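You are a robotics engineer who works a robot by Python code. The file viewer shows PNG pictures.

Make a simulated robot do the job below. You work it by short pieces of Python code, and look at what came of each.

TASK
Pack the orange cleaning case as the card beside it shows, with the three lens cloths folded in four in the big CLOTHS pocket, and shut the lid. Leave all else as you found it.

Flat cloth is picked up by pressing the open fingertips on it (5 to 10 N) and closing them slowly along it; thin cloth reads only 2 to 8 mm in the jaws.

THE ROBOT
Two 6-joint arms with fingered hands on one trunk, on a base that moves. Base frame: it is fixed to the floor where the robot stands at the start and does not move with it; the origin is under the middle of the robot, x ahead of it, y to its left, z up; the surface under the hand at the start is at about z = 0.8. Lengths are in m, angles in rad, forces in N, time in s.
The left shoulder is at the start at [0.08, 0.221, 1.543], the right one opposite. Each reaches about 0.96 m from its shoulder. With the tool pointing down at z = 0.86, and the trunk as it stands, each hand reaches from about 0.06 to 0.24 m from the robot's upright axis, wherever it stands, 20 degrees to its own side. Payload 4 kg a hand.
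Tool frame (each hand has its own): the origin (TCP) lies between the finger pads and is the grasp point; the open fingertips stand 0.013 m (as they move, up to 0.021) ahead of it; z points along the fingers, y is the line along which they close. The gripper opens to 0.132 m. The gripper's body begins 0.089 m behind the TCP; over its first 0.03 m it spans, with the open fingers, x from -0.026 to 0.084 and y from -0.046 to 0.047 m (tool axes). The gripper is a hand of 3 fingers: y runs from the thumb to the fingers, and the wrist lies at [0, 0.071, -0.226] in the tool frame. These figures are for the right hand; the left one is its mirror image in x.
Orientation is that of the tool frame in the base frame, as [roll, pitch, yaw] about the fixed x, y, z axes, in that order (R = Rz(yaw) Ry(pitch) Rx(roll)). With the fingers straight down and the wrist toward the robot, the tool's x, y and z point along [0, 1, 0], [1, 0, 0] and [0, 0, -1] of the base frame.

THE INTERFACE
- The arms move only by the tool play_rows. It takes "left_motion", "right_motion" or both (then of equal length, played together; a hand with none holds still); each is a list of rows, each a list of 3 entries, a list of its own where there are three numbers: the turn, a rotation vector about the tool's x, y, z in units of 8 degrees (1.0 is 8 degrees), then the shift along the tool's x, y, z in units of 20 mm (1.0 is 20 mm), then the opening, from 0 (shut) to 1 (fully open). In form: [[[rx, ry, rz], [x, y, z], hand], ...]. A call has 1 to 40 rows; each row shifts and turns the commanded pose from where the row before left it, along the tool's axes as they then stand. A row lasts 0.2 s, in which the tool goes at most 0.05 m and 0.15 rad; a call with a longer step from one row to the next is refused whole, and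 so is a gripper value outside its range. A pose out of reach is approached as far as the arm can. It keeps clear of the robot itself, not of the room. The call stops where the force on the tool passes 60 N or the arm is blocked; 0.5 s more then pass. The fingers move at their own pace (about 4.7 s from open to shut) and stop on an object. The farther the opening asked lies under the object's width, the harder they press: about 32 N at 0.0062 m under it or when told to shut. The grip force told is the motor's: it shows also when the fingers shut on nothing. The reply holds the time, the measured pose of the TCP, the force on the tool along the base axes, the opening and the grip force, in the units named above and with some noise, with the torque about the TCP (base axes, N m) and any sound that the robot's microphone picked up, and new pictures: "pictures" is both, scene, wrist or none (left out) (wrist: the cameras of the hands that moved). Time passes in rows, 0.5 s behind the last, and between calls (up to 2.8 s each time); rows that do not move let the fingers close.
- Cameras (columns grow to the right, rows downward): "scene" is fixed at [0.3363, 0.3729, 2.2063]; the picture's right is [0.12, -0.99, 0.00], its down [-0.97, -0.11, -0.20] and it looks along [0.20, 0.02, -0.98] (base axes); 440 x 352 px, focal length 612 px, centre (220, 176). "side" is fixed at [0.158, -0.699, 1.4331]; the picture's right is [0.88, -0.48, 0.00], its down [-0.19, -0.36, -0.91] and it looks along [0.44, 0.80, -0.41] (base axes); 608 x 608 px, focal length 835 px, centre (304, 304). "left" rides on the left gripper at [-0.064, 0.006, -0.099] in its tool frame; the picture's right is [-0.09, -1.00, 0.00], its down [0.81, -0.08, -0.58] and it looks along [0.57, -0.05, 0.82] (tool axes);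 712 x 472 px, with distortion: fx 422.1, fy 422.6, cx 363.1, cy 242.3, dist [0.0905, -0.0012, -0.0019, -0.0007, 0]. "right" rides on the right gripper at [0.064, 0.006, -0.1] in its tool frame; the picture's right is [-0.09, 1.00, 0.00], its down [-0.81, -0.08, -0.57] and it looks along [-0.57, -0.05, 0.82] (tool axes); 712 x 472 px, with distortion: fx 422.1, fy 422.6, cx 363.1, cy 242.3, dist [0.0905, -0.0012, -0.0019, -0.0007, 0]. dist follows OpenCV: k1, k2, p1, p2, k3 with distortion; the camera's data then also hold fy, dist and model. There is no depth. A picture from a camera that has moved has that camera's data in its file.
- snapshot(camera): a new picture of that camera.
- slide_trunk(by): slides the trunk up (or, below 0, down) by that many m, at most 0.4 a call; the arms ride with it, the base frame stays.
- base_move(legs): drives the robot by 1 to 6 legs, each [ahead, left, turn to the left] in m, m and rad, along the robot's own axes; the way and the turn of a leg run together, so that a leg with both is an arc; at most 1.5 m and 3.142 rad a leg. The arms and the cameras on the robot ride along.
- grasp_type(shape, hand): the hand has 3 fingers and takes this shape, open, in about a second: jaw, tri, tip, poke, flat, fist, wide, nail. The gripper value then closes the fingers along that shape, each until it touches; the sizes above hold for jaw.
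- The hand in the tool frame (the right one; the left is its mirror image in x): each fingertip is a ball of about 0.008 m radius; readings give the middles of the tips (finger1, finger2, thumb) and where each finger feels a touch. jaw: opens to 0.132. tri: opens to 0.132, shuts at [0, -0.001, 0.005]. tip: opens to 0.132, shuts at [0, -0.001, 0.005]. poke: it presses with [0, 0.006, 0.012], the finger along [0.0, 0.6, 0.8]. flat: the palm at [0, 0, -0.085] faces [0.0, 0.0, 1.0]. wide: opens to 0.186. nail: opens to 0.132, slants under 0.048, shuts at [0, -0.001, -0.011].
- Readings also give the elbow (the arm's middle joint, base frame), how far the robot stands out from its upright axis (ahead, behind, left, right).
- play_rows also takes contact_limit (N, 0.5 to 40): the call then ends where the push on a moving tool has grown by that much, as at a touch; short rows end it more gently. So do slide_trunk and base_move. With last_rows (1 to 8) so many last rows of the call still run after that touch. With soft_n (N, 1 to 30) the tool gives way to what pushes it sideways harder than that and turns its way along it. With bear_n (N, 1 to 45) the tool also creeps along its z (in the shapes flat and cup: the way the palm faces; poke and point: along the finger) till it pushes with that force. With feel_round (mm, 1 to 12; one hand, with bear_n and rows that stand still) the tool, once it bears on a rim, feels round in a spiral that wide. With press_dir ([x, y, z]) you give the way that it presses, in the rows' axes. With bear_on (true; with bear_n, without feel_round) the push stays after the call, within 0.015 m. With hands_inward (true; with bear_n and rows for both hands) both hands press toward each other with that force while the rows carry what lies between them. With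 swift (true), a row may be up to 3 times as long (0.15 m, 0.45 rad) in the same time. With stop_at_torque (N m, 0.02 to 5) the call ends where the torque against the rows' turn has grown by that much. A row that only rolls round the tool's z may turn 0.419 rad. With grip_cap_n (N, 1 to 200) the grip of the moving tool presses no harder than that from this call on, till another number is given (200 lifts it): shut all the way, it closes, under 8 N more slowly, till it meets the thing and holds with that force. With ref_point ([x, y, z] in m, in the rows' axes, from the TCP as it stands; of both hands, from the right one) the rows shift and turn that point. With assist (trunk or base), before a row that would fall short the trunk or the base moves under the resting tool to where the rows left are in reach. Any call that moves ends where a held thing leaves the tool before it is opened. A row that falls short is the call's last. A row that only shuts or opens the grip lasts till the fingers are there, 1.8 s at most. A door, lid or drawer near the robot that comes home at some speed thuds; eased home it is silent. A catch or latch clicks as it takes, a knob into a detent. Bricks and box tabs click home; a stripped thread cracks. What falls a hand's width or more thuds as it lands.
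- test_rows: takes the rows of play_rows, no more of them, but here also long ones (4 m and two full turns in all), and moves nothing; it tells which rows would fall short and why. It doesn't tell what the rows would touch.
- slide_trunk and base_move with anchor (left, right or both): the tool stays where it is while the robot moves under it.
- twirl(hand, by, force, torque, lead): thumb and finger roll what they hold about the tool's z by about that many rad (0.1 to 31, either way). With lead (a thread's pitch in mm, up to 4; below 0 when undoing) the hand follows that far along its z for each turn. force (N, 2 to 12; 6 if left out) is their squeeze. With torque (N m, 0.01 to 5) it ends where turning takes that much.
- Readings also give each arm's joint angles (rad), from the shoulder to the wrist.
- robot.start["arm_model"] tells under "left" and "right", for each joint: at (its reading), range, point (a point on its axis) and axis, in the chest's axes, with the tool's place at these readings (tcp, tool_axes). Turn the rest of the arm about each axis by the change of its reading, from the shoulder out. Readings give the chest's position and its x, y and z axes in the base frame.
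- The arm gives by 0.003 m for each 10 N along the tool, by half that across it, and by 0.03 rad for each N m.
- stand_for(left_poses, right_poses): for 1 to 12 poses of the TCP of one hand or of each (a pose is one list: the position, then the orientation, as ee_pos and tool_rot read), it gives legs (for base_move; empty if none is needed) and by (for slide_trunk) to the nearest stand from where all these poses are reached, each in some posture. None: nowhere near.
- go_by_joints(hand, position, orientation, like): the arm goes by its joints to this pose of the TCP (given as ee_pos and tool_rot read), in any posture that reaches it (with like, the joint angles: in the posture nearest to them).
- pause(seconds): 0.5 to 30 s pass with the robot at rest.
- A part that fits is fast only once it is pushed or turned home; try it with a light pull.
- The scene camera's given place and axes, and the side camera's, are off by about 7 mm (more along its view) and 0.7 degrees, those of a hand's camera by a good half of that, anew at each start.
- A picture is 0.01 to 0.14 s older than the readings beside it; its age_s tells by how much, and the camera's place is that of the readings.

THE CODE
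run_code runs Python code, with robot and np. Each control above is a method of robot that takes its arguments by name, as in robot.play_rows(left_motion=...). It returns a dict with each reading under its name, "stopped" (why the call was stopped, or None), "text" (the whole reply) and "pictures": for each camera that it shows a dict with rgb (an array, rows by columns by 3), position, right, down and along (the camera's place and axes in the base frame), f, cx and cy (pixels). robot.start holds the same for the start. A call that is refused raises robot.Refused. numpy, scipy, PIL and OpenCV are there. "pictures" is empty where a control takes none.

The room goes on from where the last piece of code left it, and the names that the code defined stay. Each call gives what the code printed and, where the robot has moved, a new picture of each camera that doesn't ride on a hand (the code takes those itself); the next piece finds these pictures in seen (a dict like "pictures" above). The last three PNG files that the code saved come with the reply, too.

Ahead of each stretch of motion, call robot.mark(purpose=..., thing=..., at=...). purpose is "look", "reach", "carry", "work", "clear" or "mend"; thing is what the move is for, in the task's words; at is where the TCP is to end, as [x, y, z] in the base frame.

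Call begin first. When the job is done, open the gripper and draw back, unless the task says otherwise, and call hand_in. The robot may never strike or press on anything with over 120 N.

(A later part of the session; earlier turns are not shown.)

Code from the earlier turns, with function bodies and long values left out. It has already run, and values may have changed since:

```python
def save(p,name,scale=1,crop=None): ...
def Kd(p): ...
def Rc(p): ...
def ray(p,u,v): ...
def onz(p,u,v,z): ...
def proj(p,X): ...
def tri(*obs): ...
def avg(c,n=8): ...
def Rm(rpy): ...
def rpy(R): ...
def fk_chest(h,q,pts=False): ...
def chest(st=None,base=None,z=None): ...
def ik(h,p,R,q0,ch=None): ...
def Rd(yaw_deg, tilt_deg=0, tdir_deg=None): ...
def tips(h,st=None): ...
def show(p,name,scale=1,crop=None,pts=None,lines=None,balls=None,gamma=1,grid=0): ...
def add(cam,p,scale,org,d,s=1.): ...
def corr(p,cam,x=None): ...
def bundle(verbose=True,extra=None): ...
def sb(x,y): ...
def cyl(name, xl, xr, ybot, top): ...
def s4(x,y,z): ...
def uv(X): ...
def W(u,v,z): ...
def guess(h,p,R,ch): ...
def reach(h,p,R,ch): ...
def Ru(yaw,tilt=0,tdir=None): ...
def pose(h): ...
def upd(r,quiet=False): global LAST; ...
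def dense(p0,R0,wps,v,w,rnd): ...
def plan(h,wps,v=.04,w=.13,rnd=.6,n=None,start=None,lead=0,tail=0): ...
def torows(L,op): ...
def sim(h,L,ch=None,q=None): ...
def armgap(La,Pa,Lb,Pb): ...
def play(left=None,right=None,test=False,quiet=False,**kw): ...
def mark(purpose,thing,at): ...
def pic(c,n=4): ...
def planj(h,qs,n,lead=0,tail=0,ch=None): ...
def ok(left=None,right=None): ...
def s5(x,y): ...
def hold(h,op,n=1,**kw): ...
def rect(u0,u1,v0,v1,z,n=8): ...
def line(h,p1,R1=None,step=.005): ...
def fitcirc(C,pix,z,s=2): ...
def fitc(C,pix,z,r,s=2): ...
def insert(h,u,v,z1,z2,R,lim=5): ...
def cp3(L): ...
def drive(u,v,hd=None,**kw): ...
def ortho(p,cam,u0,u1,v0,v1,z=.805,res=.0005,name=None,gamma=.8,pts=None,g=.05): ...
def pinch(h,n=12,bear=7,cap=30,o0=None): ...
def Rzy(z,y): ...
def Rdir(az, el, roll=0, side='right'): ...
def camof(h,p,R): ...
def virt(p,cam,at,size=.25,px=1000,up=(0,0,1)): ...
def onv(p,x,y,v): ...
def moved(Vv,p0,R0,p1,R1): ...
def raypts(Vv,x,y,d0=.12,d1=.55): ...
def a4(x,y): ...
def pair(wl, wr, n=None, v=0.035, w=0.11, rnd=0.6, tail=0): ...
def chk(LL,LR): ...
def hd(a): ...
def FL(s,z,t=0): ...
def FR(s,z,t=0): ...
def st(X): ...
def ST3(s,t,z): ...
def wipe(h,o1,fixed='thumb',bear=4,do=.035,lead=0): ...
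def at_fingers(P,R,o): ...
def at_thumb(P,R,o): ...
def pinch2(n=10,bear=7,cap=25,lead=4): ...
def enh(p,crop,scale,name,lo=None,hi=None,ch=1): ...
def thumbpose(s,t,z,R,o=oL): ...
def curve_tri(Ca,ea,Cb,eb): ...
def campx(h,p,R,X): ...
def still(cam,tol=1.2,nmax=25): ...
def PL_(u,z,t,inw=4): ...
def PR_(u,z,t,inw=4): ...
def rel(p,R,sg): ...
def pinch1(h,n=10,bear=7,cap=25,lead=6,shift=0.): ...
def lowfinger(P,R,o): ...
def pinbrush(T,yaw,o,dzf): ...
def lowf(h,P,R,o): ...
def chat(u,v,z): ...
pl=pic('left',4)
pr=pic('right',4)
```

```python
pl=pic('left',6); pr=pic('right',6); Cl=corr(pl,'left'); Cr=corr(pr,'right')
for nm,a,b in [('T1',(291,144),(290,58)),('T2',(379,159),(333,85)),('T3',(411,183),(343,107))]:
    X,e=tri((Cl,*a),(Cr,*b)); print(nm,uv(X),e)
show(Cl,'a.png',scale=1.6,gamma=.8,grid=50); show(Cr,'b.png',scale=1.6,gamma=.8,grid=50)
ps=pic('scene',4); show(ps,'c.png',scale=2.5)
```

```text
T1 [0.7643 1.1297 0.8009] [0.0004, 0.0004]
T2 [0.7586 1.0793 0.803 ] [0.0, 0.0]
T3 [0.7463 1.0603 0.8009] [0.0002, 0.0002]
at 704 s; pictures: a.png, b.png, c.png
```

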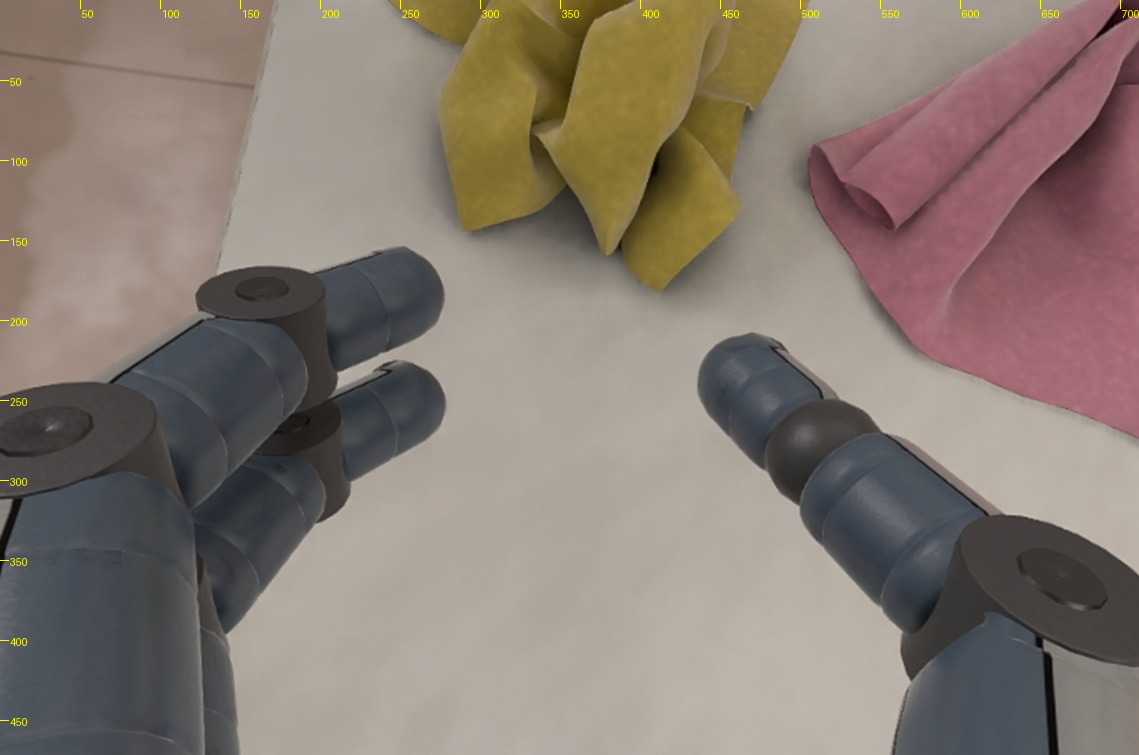

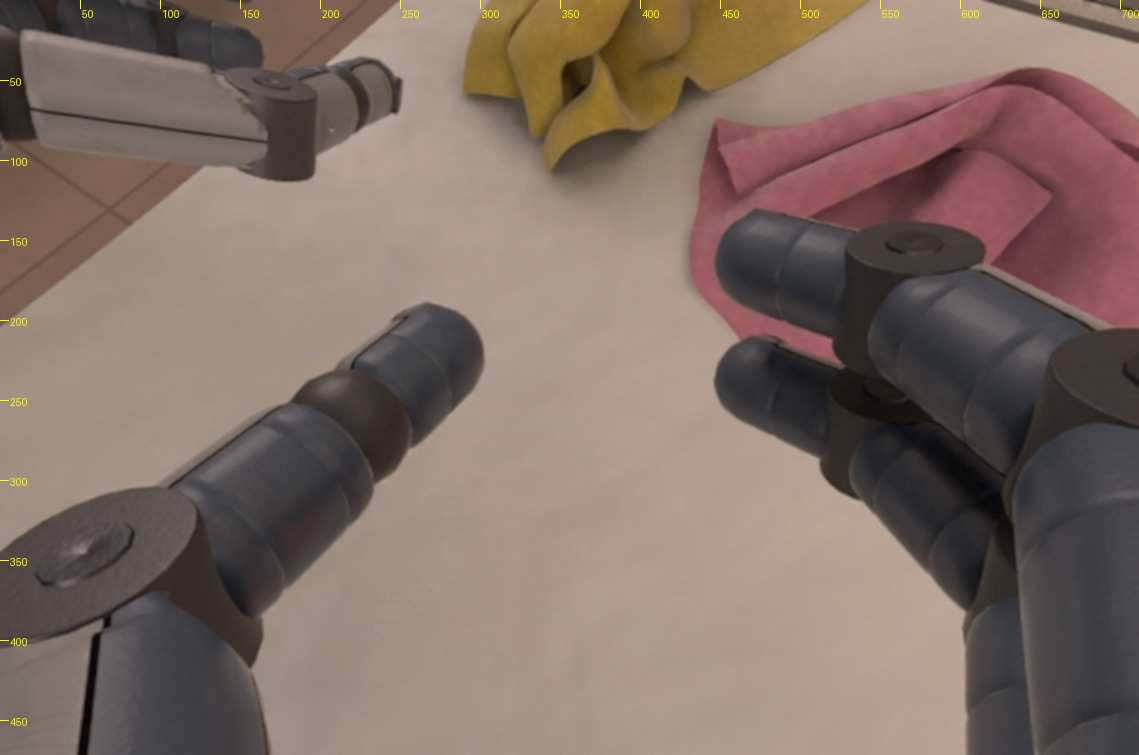

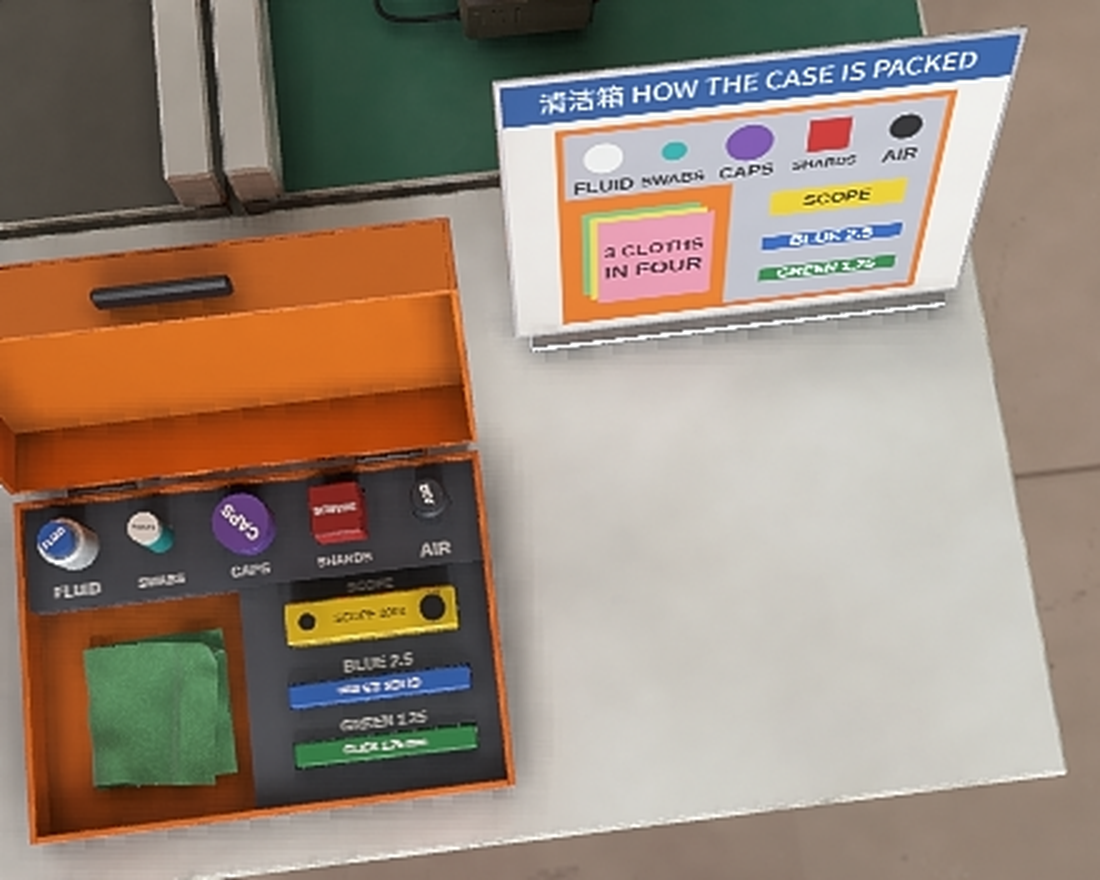

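```python
RL=Ru(60,55,-40); o=.06
def balls(h,p,R,o):
    return [uv(p+R@np.array(q)).round(3) for q in ([.012,.008+o*.066,.005],[-.012,.008+o*.066,.005],[0,-.009-o*.066,.004])]
P=lowf('left',W(.778,1.122,.811),RL,o); print(uv(P),balls('left',P,RL,o))
print('wrist',uv(P+RL@[0,.071,-.226]),'cam',uv(P+RL@[-.064,.006,-.099]))
L=plan('left',[(lowf('left',W(.757,1.130,.838),RL,o),RL),(lowf('left',W(.776,1.123,.816),RL,o),RL)],v=.025,w=.1)
print(len(L),ok(left=(L,np.linspace(.35,o,len(L)-1))))
print(reach('left',P,RL,chest()))
RR=Ru(-50,55,45); P3=lowf('right',W(.765,1.058,.811),RR,o); print(uv(P3),balls('right',P3,RR,o)); print(reach('right',P3,RR,chest()))
for u,v in [(.7,1.16),(.6,1.17),(.47,1.17)]:
    print(u,v,reach('left',lowf('left',W(u,v,.81),RL,o),RL,chest()),reach('right',lowf('right',W(u,v-.21,.81),RR,o),RR,chest()))
```

```text
[0.777  1.1154 0.8247] [array([0.78 , 1.125, 0.81 ]), array([0.793, 1.12 , 0.83 ]), array([0.772, 1.103, 0.824])]
wrist [0.6747 1.2925 0.9442] cam [0.753  1.1577 0.9322]
11 True
(array([ 0.0276,  0.6037,  0.    ,  0.6469,  1.2608, -1.3681,  0.2667]), np.float64(0.39693692680091164))
[0.7624 1.0651 0.8242] [array([0.779, 1.063, 0.83 ]), array([0.768, 1.055, 0.811]), array([0.756, 1.077, 0.823])]
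(array([-0.0839,  0.6276,  0.    ,  0.6203,  1.2092, -1.3593,  0.2163]), np.float64(0.3702700212444684))
0.7 1.16 (array([ 0.111 ,  0.303 ,  0.    ,  1.1283,  1.222 , -1.5036,  0.4125]), np.float64(0.5035062826129759)) (array([ 0.1221,  0.36  ,  0.    ,  1.06  ,  1.1534, -1.6099,  0.2989]), np.float64(0.3972727574406032))
0.6 1.17 (array([ 0.1656,  0.0175,  0.    ,  1.4966,  1.215 , -1.5832,  0.4714]), np.float64(0.42390700425699945)) (array([ 0.1278,  0.0584,  0.    ,  1.4647,  1.1586, -1.6567,  0.3911]), np.float64(0.3504302558937453))
0.47 1.17 (array([ 0.2489, -0.3195,  0.    ,  1.8155,  1.2074, -1.6547,  0.4252]), np.float64(0.35239852660259596)) (array([ 0.1893, -0.2835,  0.    ,  1.8027,  1.1523, -1.7113,  0.3627]), np.float64(0.29582095134341735))
at 704 s; pictures: scene, side
```

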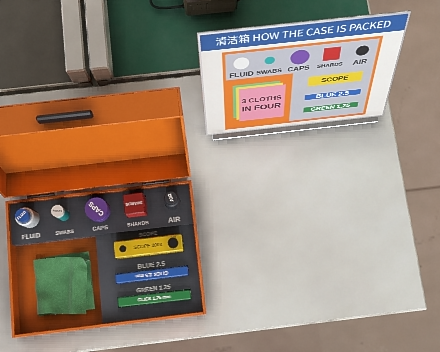

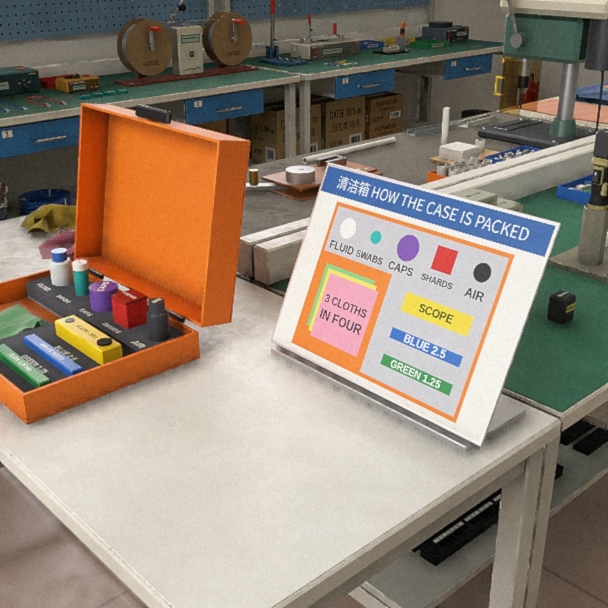

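```python
o=.06
LL,LR=pair([(lowf('left',W(.752,1.130,.842),RL,o),RL),(lowf('left',W(.774,1.121,.818),RL,o),RL,.012)],
           [(W(.675,.985,.895),RR),(W(.695,1.0,.875),RR)],v=.025,w=.1)
n=len(LL)-1; chk(LL,LR)
opl=np.interp(np.arange(n),[0,8],[.32,o]); opr=np.interp(np.arange(n),[0,8],[.28,o])
if ok(left=(LL,opl),right=(LR,opr)):
    mark('reach','yellow lens cloth',LL[-1][0])
    r=play(left=(LL,opl),right=(LR,opr))
    print([uv(t) for t in tips('left')])
    pl=pic('left',4); pr=pic('right',4); Cl=corr(pl,'left'); Cr=corr(pr,'right')
    show(Cl,'a.png',scale=1.6,gamma=.8,grid=50,pts=[W(.764,1.130,.801),W(.747,1.06,.801)]); show(Cr,'b.png',scale=1.6,gamma=.8,grid=50,pts=[W(.764,1.130,.801),W(.747,1.06,.801)])
```

```text
left rows 12 maxerr 0.0000 minmargin 0.58 at 8 min elbow 0.73 q [ 0.03  0.57  0.    0.73  1.25 -1.38  0.32]
right rows 12 maxerr 0.0000 minmargin 0.25 at 0 min elbow 1.28 q [ 0.04  0.31  0.    1.28  1.17 -1.6   0.49]
armgap 0.144 tcp dist 0.145..0.183
t 707.2 stopped: None
  left xyz [0.4848 1.2671 0.8307] uv [0.7731 1.1149 0.8307] yaw 55.8 z [ 0.737 -0.361 -0.572] F [-1.3, 0.2, -0.4] w 0.0085 g 0.1
  right xyz [0.4361 1.1376 0.8746] uv [0.6949 1.0007 0.8746] yaw -47.8 z [ 0.422  0.702 -0.574] F [-0.6, -1.5, -0.8] w 0.0077 g 0.1
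  | left joints allow a turn about the tool's z of: [3.84, -2.269]
  | right joints allow a turn about the tool's z of: [2.094, -3.665]
[array([0.789 , 1.1188, 0.8366]), array([0.7757, 1.1246, 0.8173]), array([0.7686, 1.102 , 0.8302])]
at 707 s; pictures: scene, side, a.png, b.png
```

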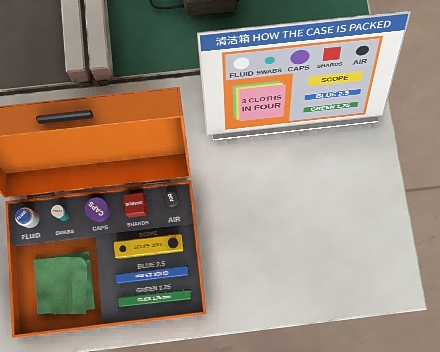

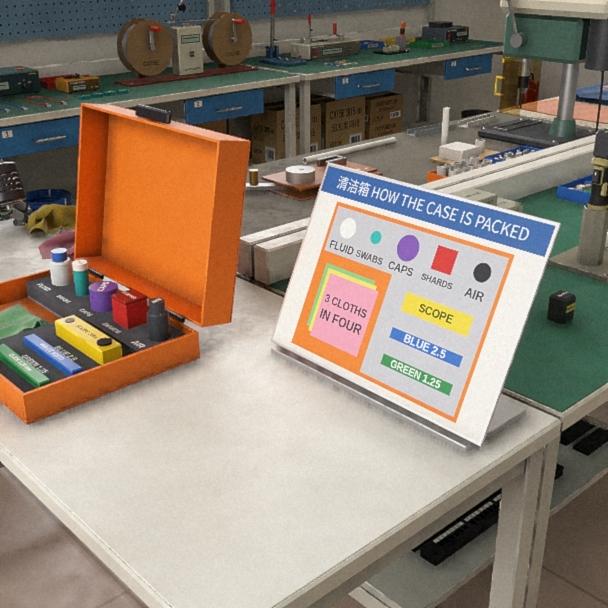

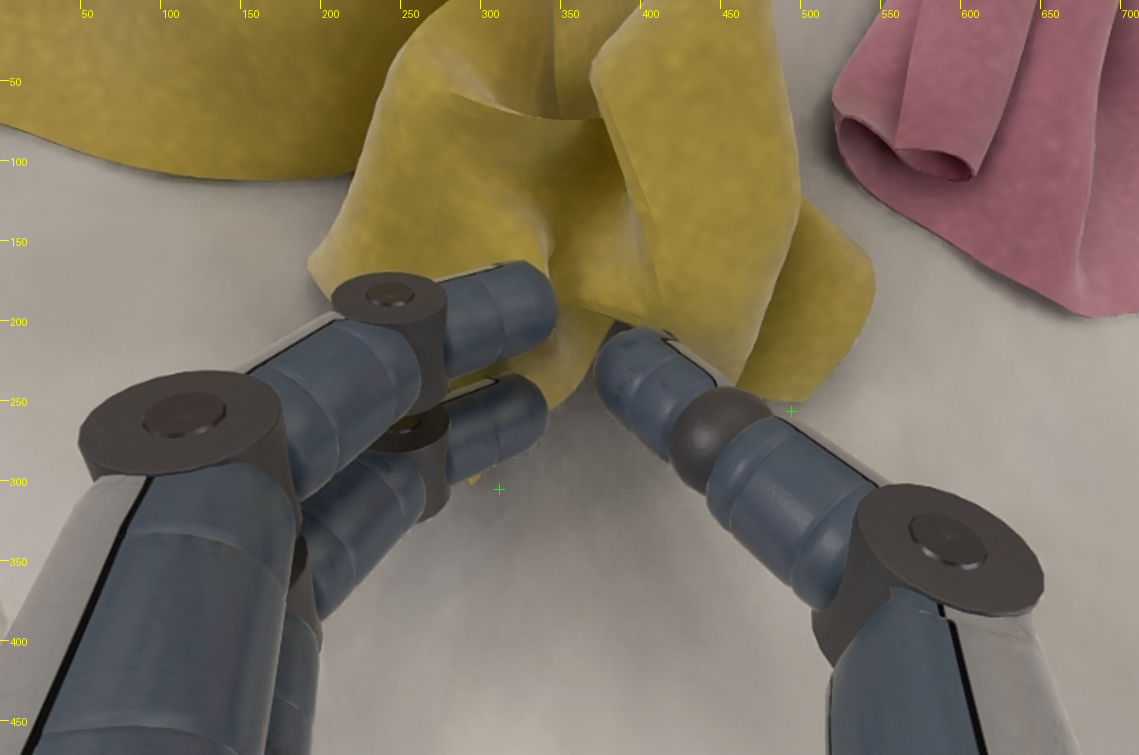

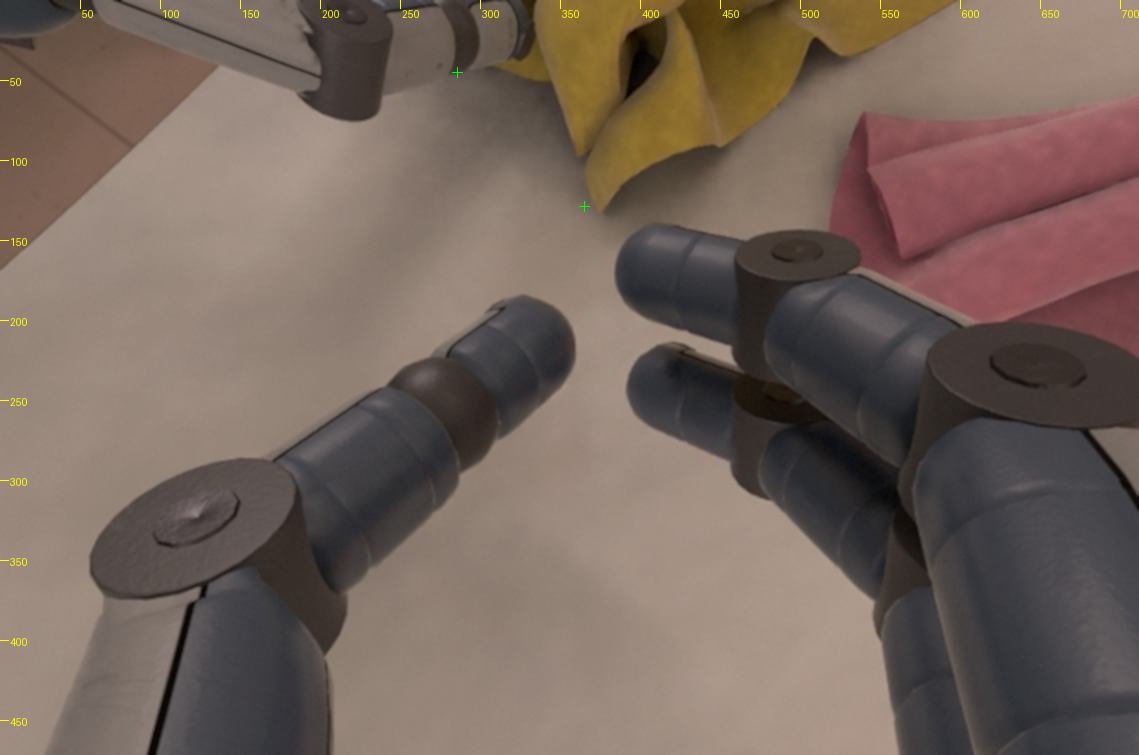

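```python
print(uv(onz(Cl,295,303,.802)),uv(onz(Cl,345,255,.802)),uv(onz(Cr,376,132,.801)))
show(Cl,'a.png',scale=4,crop=(180,140,440,340),gamma=.7,grid=20,balls=np.array(tips('left')))
show(Cr,'b.png',scale=4,crop=(260,0,520,160),gamma=.7,grid=20,balls=np.array(tips('left')))
```

```text
[0.7676 1.1347 0.802 ] [0.7742 1.1115 0.802 ] [0.7487 1.0544 0.801 ]
at 707 s; pictures: a.png, b.png
```

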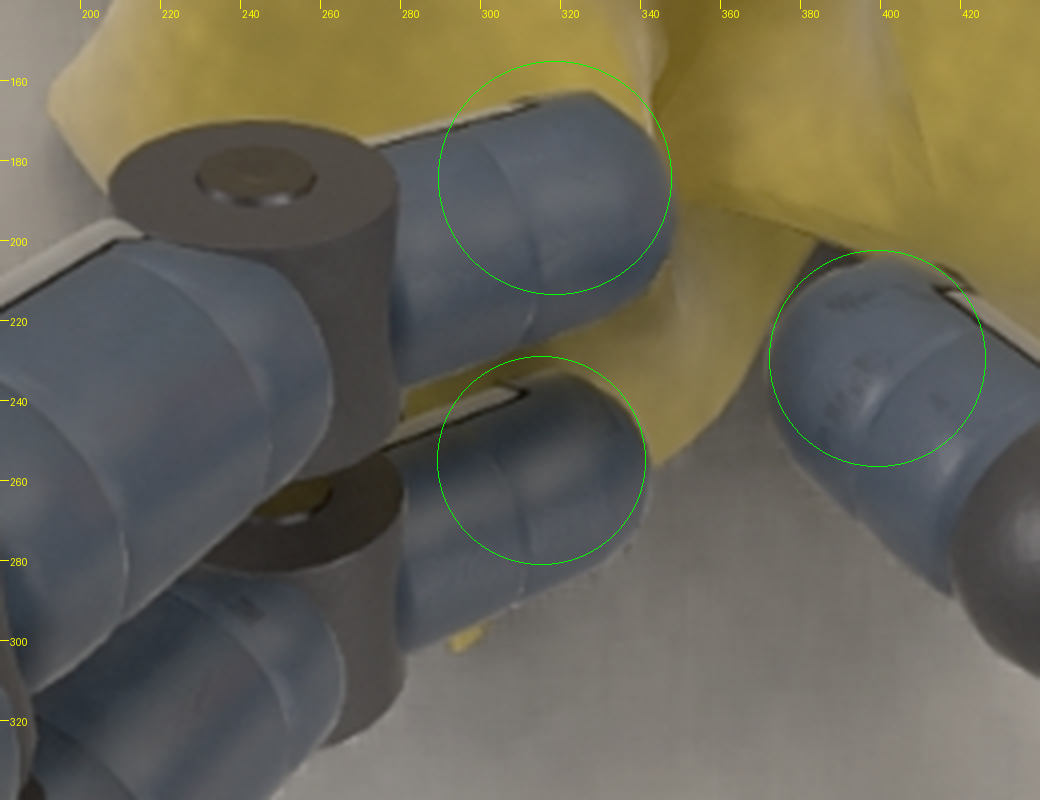

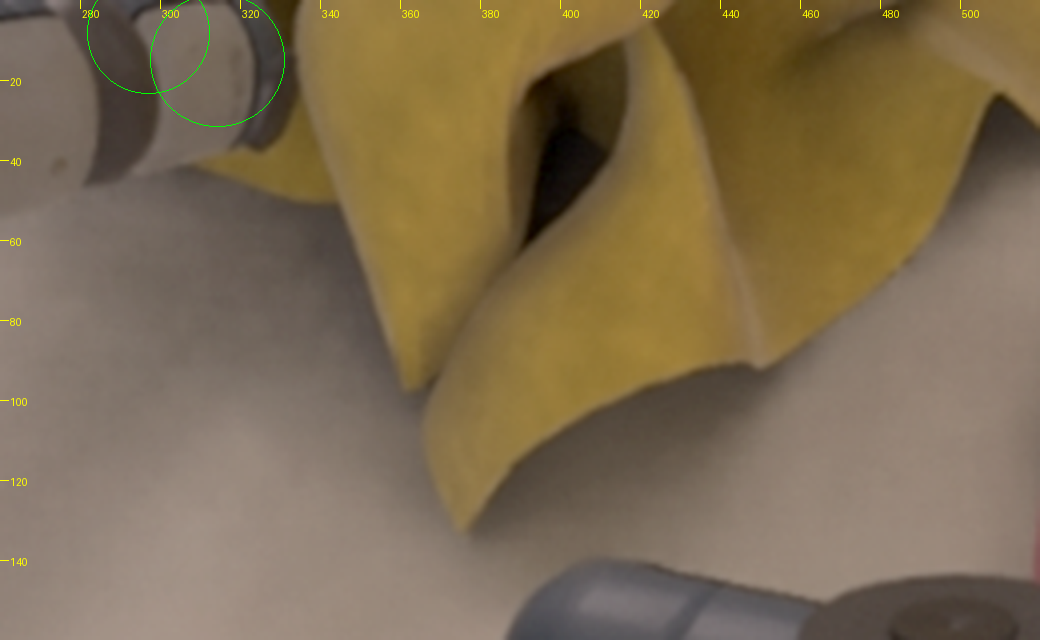

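```python
def lowb(h,P,R,o): return np.array(P)-R@np.array([.012 if h=='left' else -.012,.008+o*.066,.005])
p,R=pose('left')
A=lowb('left',W(.7825,1.1265,.8115),RL,o); B=lowb('left',W(.765,1.166,.8115),RL,o)
L=[(p,R),((p+A)/2,RL),(A,RL)]
mark('work','yellow lens cloth',B)
play(left=(L,o),quiet=True)
L=[pose('left')]; A=L[0][0]; B[2]=A[2]
L+= [(A,RL)]*4+[(A+(B-A)*s,RL) for s in np.linspace(0,1,7)[1:]]
r=play(left=(L,o),bear_n=3.5,press_dir=list(map(float,RL.T@[0,0,-1])),bear_on=True)
print([uv(t) for t in tips('left')])
still('left')
pl=pic('left',4); pr=pic('right',4); Cl=corr(pl,'left'); Cr=corr(pr,'right')
show(Cl,'a.png',scale=1.6,gamma=.8,grid=50); show(Cr,'b.png',scale=1.6,gamma=.8,grid=50)
```

```text
t 711.0 stopped: None
  left xyz [0.4652 1.3048 0.8225] uv [0.763  1.1562 0.8225] yaw 55.8 z [ 0.736 -0.361 -0.574] F [0.4, -1.5, 6.1] w 0.0084 g 0.1
  right xyz [0.4362 1.1372 0.8748] uv [0.6949 1.0003 0.8748] yaw -47.9 z [ 0.424  0.701 -0.574] F [-0.3, -1.5, -0.8] w 0.0077 g 0.1
  | left joints allow a turn about the tool's z of: [3.665, -2.269]
[array([0.7789, 1.1603, 0.8278]), array([0.7656, 1.1656, 0.8085]), array([0.7585, 1.1432, 0.8219])]
left still after 0 3.3
at 711 s; pictures: scene, side, a.png, b.png
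```

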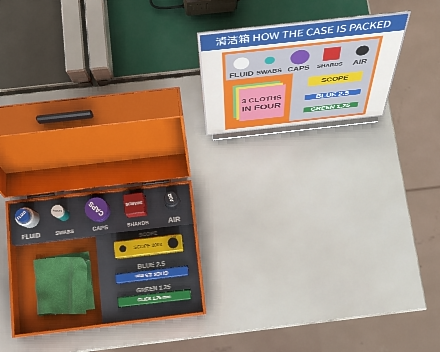

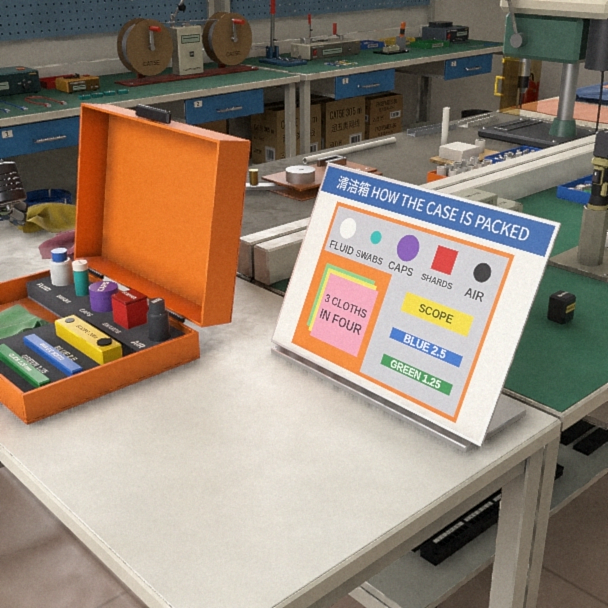

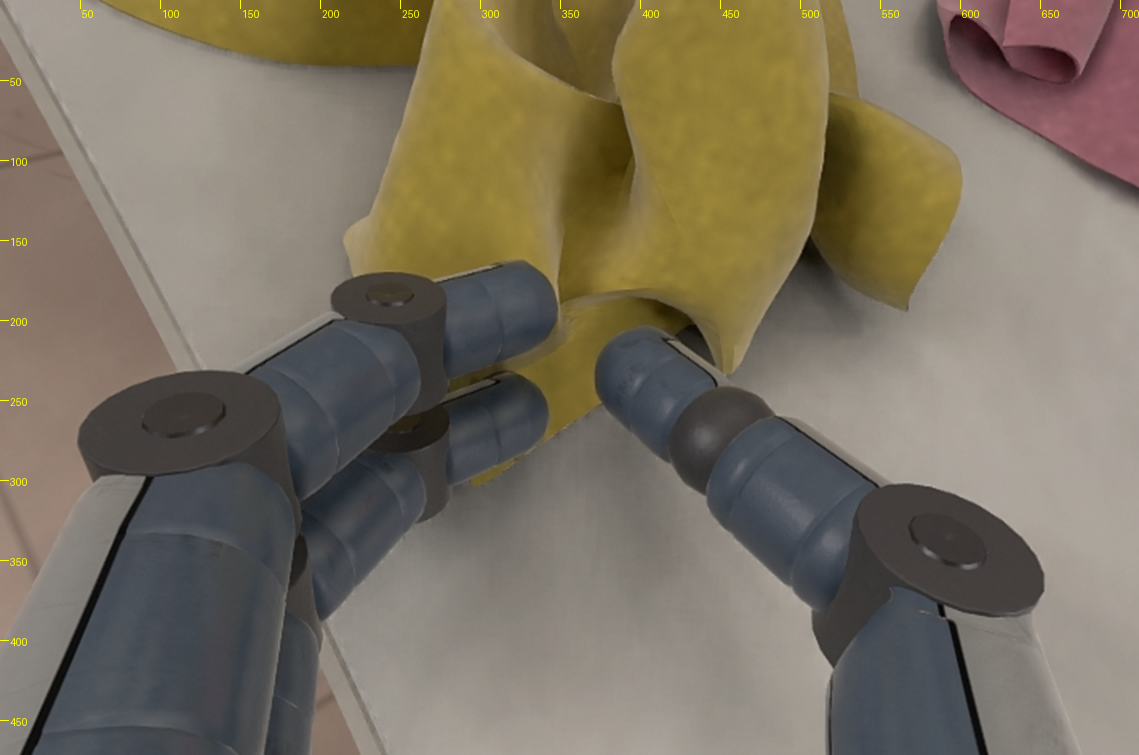

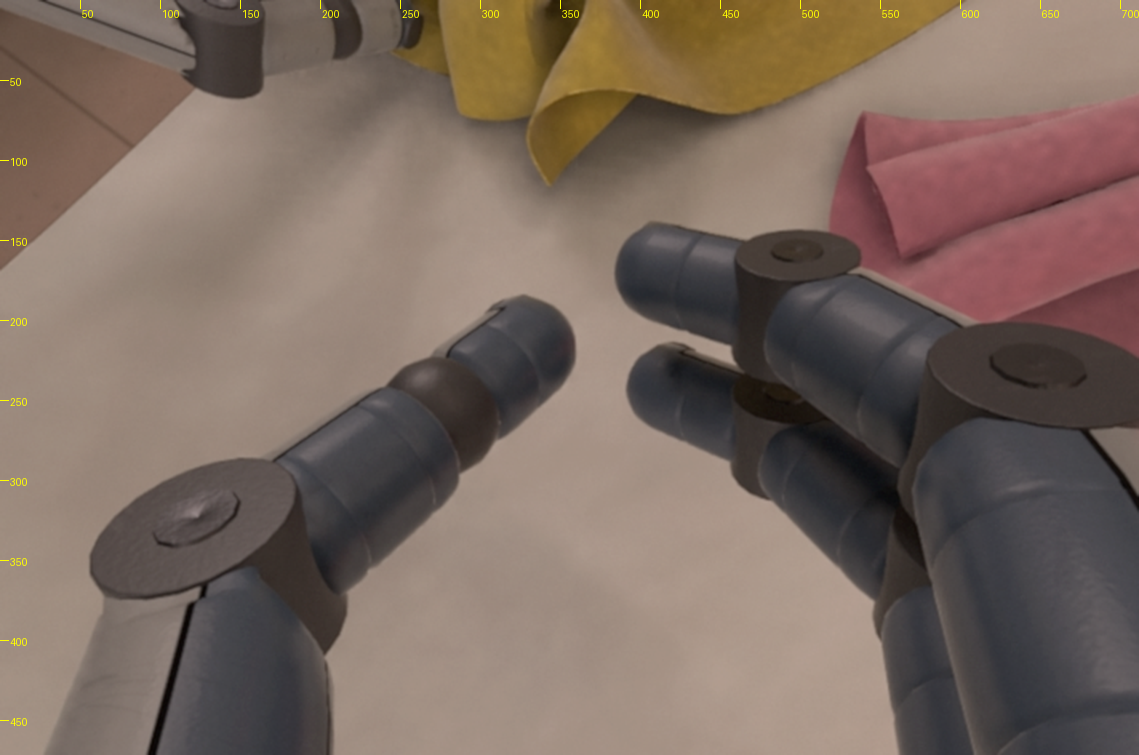

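```python
X,e=tri((Cl,567,193),(Cr,343,115)); print(uv(X),e)
show(Cl,'a.png',scale=5,crop=(440,20,640,240),gamma=.7,grid=20)
show(Cr,'b.png',scale=5,crop=(270,0,490,140),gamma=.7,grid=20)
```

```text
[0.7442 1.0702 0.808 ] [0.0001, 0.0001]
at 711 s; pictures: a.png, b.png
```

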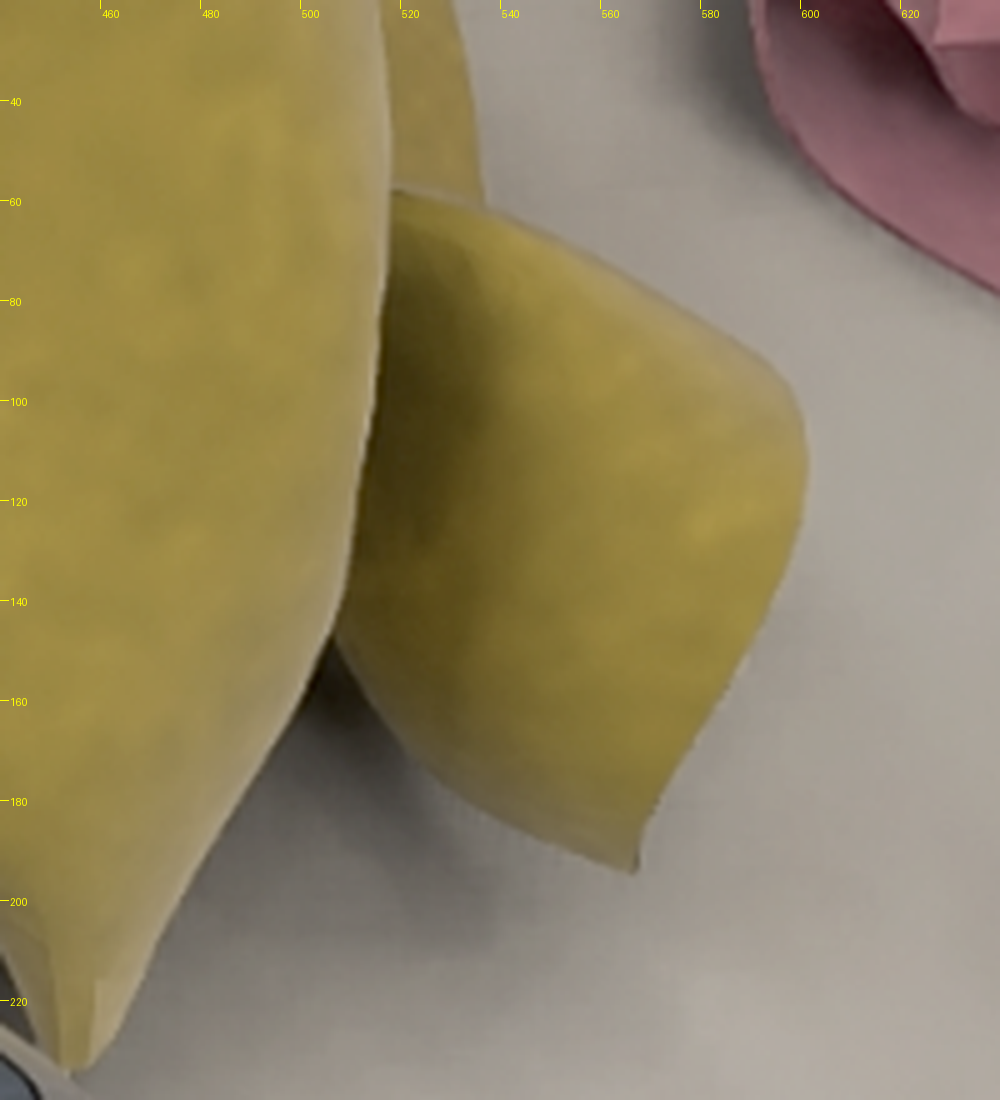

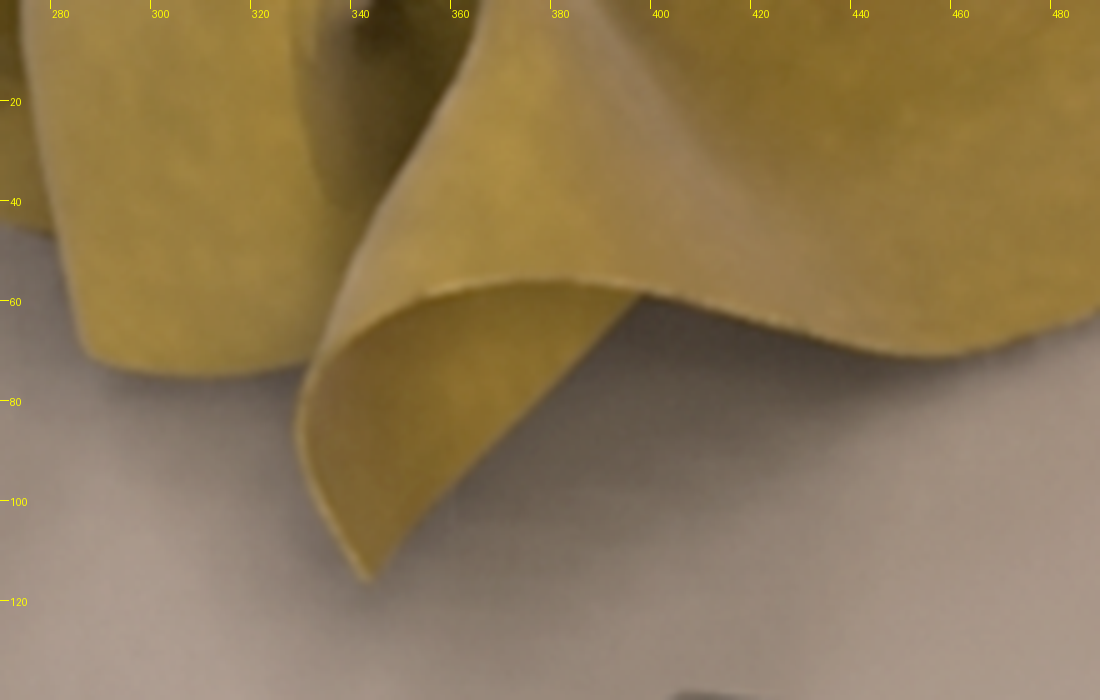

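```python
eB=curve_tri(Cl,[(570,180),(580,165),(592,145),(601,120),(598,100)],Cr,[(343,116),(334,102),(329,86),(333,73),(342,64),(356,58),(378,56),(398,58),(430,66),(455,71)])
for X,e in eB: print('B',uv(X),e)
eA=curve_tri(Cl,[(555,190),(540,183),(525,173),(515,162),(508,148)],Cr,[(343,116),(356,101),(376,80),(398,58)])
for X,e in eA: print('A',uv(X),e)
print('T2',[uv(onz(Cl,455,233,.802)),uv(onz(Cr,288,70,.802)),uv(onz(Cr,330,72,.802))])
print('right edge on table',uv(onz(Cr,455,71,.802)),uv(onz(Cr,520,48,.802)),uv(onz(Cr,595,2,.802)))
eT=curve_tri(Cl,[(465,215),(480,188),(500,158),(510,130),(517,80),(517,30)],Cr,[(288,70),(283,55),(277,25),(274,2)])
for X,e in eT: print('T2e',uv(X),e)
```

```text
B [0.747  1.0774 0.8194] [0.0, 0.0]
B [0.7493 1.0765 0.8252] [0.0001, 0.0001]
B [0.7528 1.0733 0.8303] [0.0, 0.0]
B [0.7582 1.0677 0.8332] [0.0, 0.0]
B [0.7649 1.0613 0.8315] [0.0, 0.0]
A [0.7472 1.0714 0.8054] [0.0001, 0.0001]
A [0.7526 1.0729 0.803 ] [0.0001, 0.0001]
A [0.7592 1.074  0.8009] [0.0001, 0.0001]
A [0.7649 1.0743 0.8   ] [0.0, 0.0]
A [0.7712 1.0736 0.8004] [0.0001, 0.0001]
T2 [array([0.7516, 1.1157, 0.802 ]), array([0.752, 1.117, 0.802]), array([0.7632, 1.0964, 0.802 ])]
right edge on table [0.7965 1.0415 0.802 ] [0.8223 1.0225 0.802 ] [0.8596 1.0074 0.802 ]
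T2e [0.7539 1.117  0.8151] [0.0001, 0.0001]
T2e [0.7573 1.1168 0.8289] [0.0001, 0.0001]
T2e [0.7596 1.1143 0.8394] [0.001, 0.001]
T2e [0.7612 1.1113 0.843 ] [0.0043, 0.0043]
T2e [0.7649 1.1087 0.8483] [0.0102, 0.0102]
T2e [0.7687 1.1082 0.8527] [0.0157, 0.0157]
at 711 s; pictures: none, as the robot has not moved
```

```python
print(chest())
for ch_z in (1.373,1.30,1.22):
  ch=chat(.039,1.057,ch_z)
  for yaw in (0,20,40,60,90):
    row=[]
    for t,td in [(20,0),(30,0),(40,0),(30,30),(40,30),(30,60),(40,60),(40,90),(50,90),(40,-30)]:
        q,m=reach('right',W(.76,1.072,.822),Ru(yaw,t,td),ch); row.append('%5.2f'%m)
    print(ch_z,yaw,' '.join(row))
print([ (k,v) for k,v in robot.start['arm_model']['right'].items()][:1])
```

```text
(array([-0.2102,  1.0372,  1.3735]), array([[ 0.9713, -0.2379,  0.0023],
       [ 0.2379,  0.9713,  0.0005],
       [-0.0023,  0.0001,  1.    ]]))
1.373 0 -1.00  0.19  0.52  0.21  0.50 -1.00 -1.00 -1.00 -1.00 -1.00
1.373 20 -1.00 -1.00  0.48  0.21  0.49 -1.00 -1.00 -1.00 -1.00 -1.00
1.373 40 -1.00 -1.00  0.42  0.29  0.52 -1.00  0.07 -1.00 -1.00 -1.00
1.373 60 -1.00 -1.00  0.40  0.40  0.59 -1.00  0.38 -1.00 -1.00 -1.00
1.373 90 -1.00  0.29  0.45  0.57  0.75  0.44  0.62 -1.00 -1.00 -1.00
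1.3 0  0.03  0.21  0.29  0.20  0.29 -1.00  0.24 -1.00 -1.00  0.28
1.3 20 -1.00  0.18  0.25  0.18  0.27  0.12  0.23 -1.00 -1.00 -1.00
1.3 40 -1.00  0.20  0.26  0.21  0.30  0.24  0.26 -1.00 -1.00 -1.00
1.3 60  0.12  0.25  0.32  0.28  0.38  0.28  0.34 -1.00 -1.00 -1.00
1.3 90  0.38  0.42  0.49  0.47  0.59  0.45  0.55  0.28  0.27 -1.00
1.22 0 -0.03 -0.01  0.08 -0.01  0.09 -0.01  0.02 -1.00 -1.00  0.03
1.22 20 -0.05 -0.04  0.05 -0.03  0.06 -0.03  0.01 -1.00 -1.00  0.01
1.22 40 -0.03 -0.01  0.07 -0.00  0.09 -0.01  0.04 -1.00 -1.00  0.02
1.22 60  0.03  0.06  0.15  0.08  0.18  0.06  0.13  0.05  0.07  0.07
1.22 90  0.21  0.27  0.35  0.30  0.41  0.26  0.35  0.27  0.32  0.22
[('at', [-0.4962, 0.78819, 0.0, 0.62588, 0.34296, -2.02423, 0.54838])]
at 711 s; pictures: none, as the robot has not moved
```

```python
p,R=pose('left')
def intool(C,px,py,x0=0):
    o,w=ray(C,px,py); o=R.T@(o-p); w=R.T@w; return o+w*(x0-o[0])/w[0]
for nm,a,x0 in [('ball',(398,230),0),('kn1',(451,272),0),('kn2',(594,337),-.011),('f1',(318,184),-.012),('fk1',(243,184),-.021),('fk2',(112,258),-.022),('o35 ball',(465,238),0),('o35 kn1',(510,280),0),('o35 kn2',(655,358),-.011)]:
    print(nm,intool(Cl,*a,x0).round(4))
ch=chest()
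for yaw,t,td in [(-70,45,0),(-70,45,-10),(-60,40,0),(-60,45,10),(-50,45,15),(-50,40,10),(-80,45,-15),(-70,40,-10),(-70,50,0)]:
    Rr=Ru(yaw,t,td); o=.4; P=at_thumb(W(.762,1.056,.810),Rr,o)
    print(yaw,t,td,'margin %.2f'%reach('right',P,Rr,ch)[1],balls('right',P,Rr,o),'kn1',uv(P+Rr@[0,-.053,-.008]).round(3),'kn2',uv(P+Rr@[0,-.073,-.037]).round(3))
```

```text
ball [ 0.     -0.0126  0.0043]
kn1 [ 0.     -0.0253 -0.0137]
kn2 [-0.011  -0.0443 -0.0438]
f1 [-0.012   0.0116  0.006 ]
fk1 [-0.021   0.0269 -0.0143]
fk2 [-0.022   0.0403 -0.0443]
o35 ball [ 0.     -0.0324  0.0029]
o35 kn1 [ 0.     -0.0404 -0.0151]
o35 kn2 [-0.011  -0.0532 -0.0477]
-70 45 0 margin 0.90 [array([0.788, 0.995, 0.834]), array([0.772, 0.986, 0.818]), array([0.762, 1.056, 0.81 ])] kn1 [0.749 1.073 0.814] kn2 [0.724 1.091 0.83 ]
-70 45 -10 margin 0.91 [array([0.785, 0.997, 0.841]), array([0.768, 0.987, 0.827]), array([0.762, 1.056, 0.81 ])] kn1 [0.75  1.074 0.812] kn2 [0.726 1.095 0.826]
-60 40 0 margin 0.82 [array([0.797, 1.002, 0.838]), array([0.781, 0.99 , 0.825]), array([0.762, 1.056, 0.81 ])] kn1 [0.748 1.071 0.814] kn2 [0.721 1.089 0.829]
-60 45 10 margin 0.83 [array([0.798, 1.   , 0.834]), array([0.784, 0.989, 0.818]), array([0.762, 1.056, 0.81 ])] kn1 [0.747 1.07  0.814] kn2 [0.718 1.084 0.83 ]
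-50 45 15 margin 0.77 [array([0.805, 1.007, 0.838]), array([0.793, 0.994, 0.822]), array([0.762, 1.056, 0.81 ])] kn1 [0.745 1.068 0.813] kn2 [0.714 1.079 0.828]
-50 40 10 margin 0.73 [array([0.806, 1.009, 0.838]), array([0.793, 0.994, 0.825]), array([0.762, 1.056, 0.81 ])] kn1 [0.745 1.069 0.814] kn2 [0.716 1.081 0.829]
-80 45 -15 margin 0.94 [array([0.775, 0.992, 0.838]), array([0.758, 0.986, 0.822]), array([0.762, 1.056, 0.81 ])] kn1 [0.753 1.075 0.813] kn2 [0.732 1.099 0.828]
-70 40 -10 margin 0.87 [array([0.787, 0.996, 0.838]), array([0.77 , 0.987, 0.825]), array([0.762, 1.056, 0.81 ])] kn1 [0.75  1.074 0.814] kn2 [0.728 1.095 0.829]
-70 50 0 margin 0.93 [array([0.785, 0.995, 0.836]), array([0.771, 0.986, 0.819]), array([0.762, 1.056, 0.81 ])] kn1 [0.749 1.073 0.813] kn2 [0.722 1.091 0.827]
at 711 s; pictures: none, as the robot has not moved
```

```python
RT=Ru(-60,42,0); ot=.28
T=lambda u,v,z:at_thumb(W(u,v,z),RT,ot)
L=plan('right',[(T(.742,1.078,.868),RT),(T(.760,1.089,.845),RT,.015),(T(.764,1.088,.826),RT,.01),(T(.765,1.073,.821),RT,.008),(T(.766,1.060,.816),RT,.008),(T(.767,1.053,.8125),RT,.008)],v=.025,w=.1,rnd=.4)
n=len(L)-1; op=np.interp(np.arange(n),[0,5],[.1,ot]); print(n)
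chk([pose('left')]*len(L),L)
if ok(right=(L,op)):
    mark('work','yellow lens cloth',L[-1][0])
    r=play(right=(L,op))
    print([uv(t) for t in tips('right')])
    still('left')
    pl=pic('left',4); pr=pic('right',4); Cl=corr(pl,'left'); Cr=corr(pr,'right')
    show(Cl,'a.png',scale=1.6,gamma=.8,grid=50); show(Cr,'b.png',scale=1.6,gamma=.8,grid=50)
```

```text
17
left rows 17 maxerr 0.0000 minmargin 0.56 at 0 min elbow 0.74 q [ 0.1   0.55  0.    0.74  1.24 -1.45  0.28]
right rows 17 maxerr 0.0000 minmargin 0.41 at 0 min elbow 1.08 q [-0.24  0.48  0.    1.08  0.55 -1.15  0.94]
armgap 0.094 tcp dist 0.094..0.178
t 714.8 stopped: None
  left xyz [0.4645 1.3059 0.8231] uv [0.7626 1.1574 0.8231] yaw 55.9 z [ 0.735 -0.36  -0.575] F [0.0, -0.1, 3.3] w 0.0081 g 0.1
  right xyz [0.5062 1.1854 0.8248] uv [0.7743 1.0304 0.8248] yaw -66.4 z [ 0.65   0.167 -0.742] F [-0.8, 0.0, 0.4] w 0.0367 g 0.0
  | right joints allow a turn about the tool's z of: [1.396, -4.538]
[array([0.7955, 1.0146, 0.8369]), array([0.78  , 1.0016, 0.8232]), array([0.7664, 1.0545, 0.8124])]
left still after 0 4.4
at 715 s; pictures: scene, side, a.png, b.png
```

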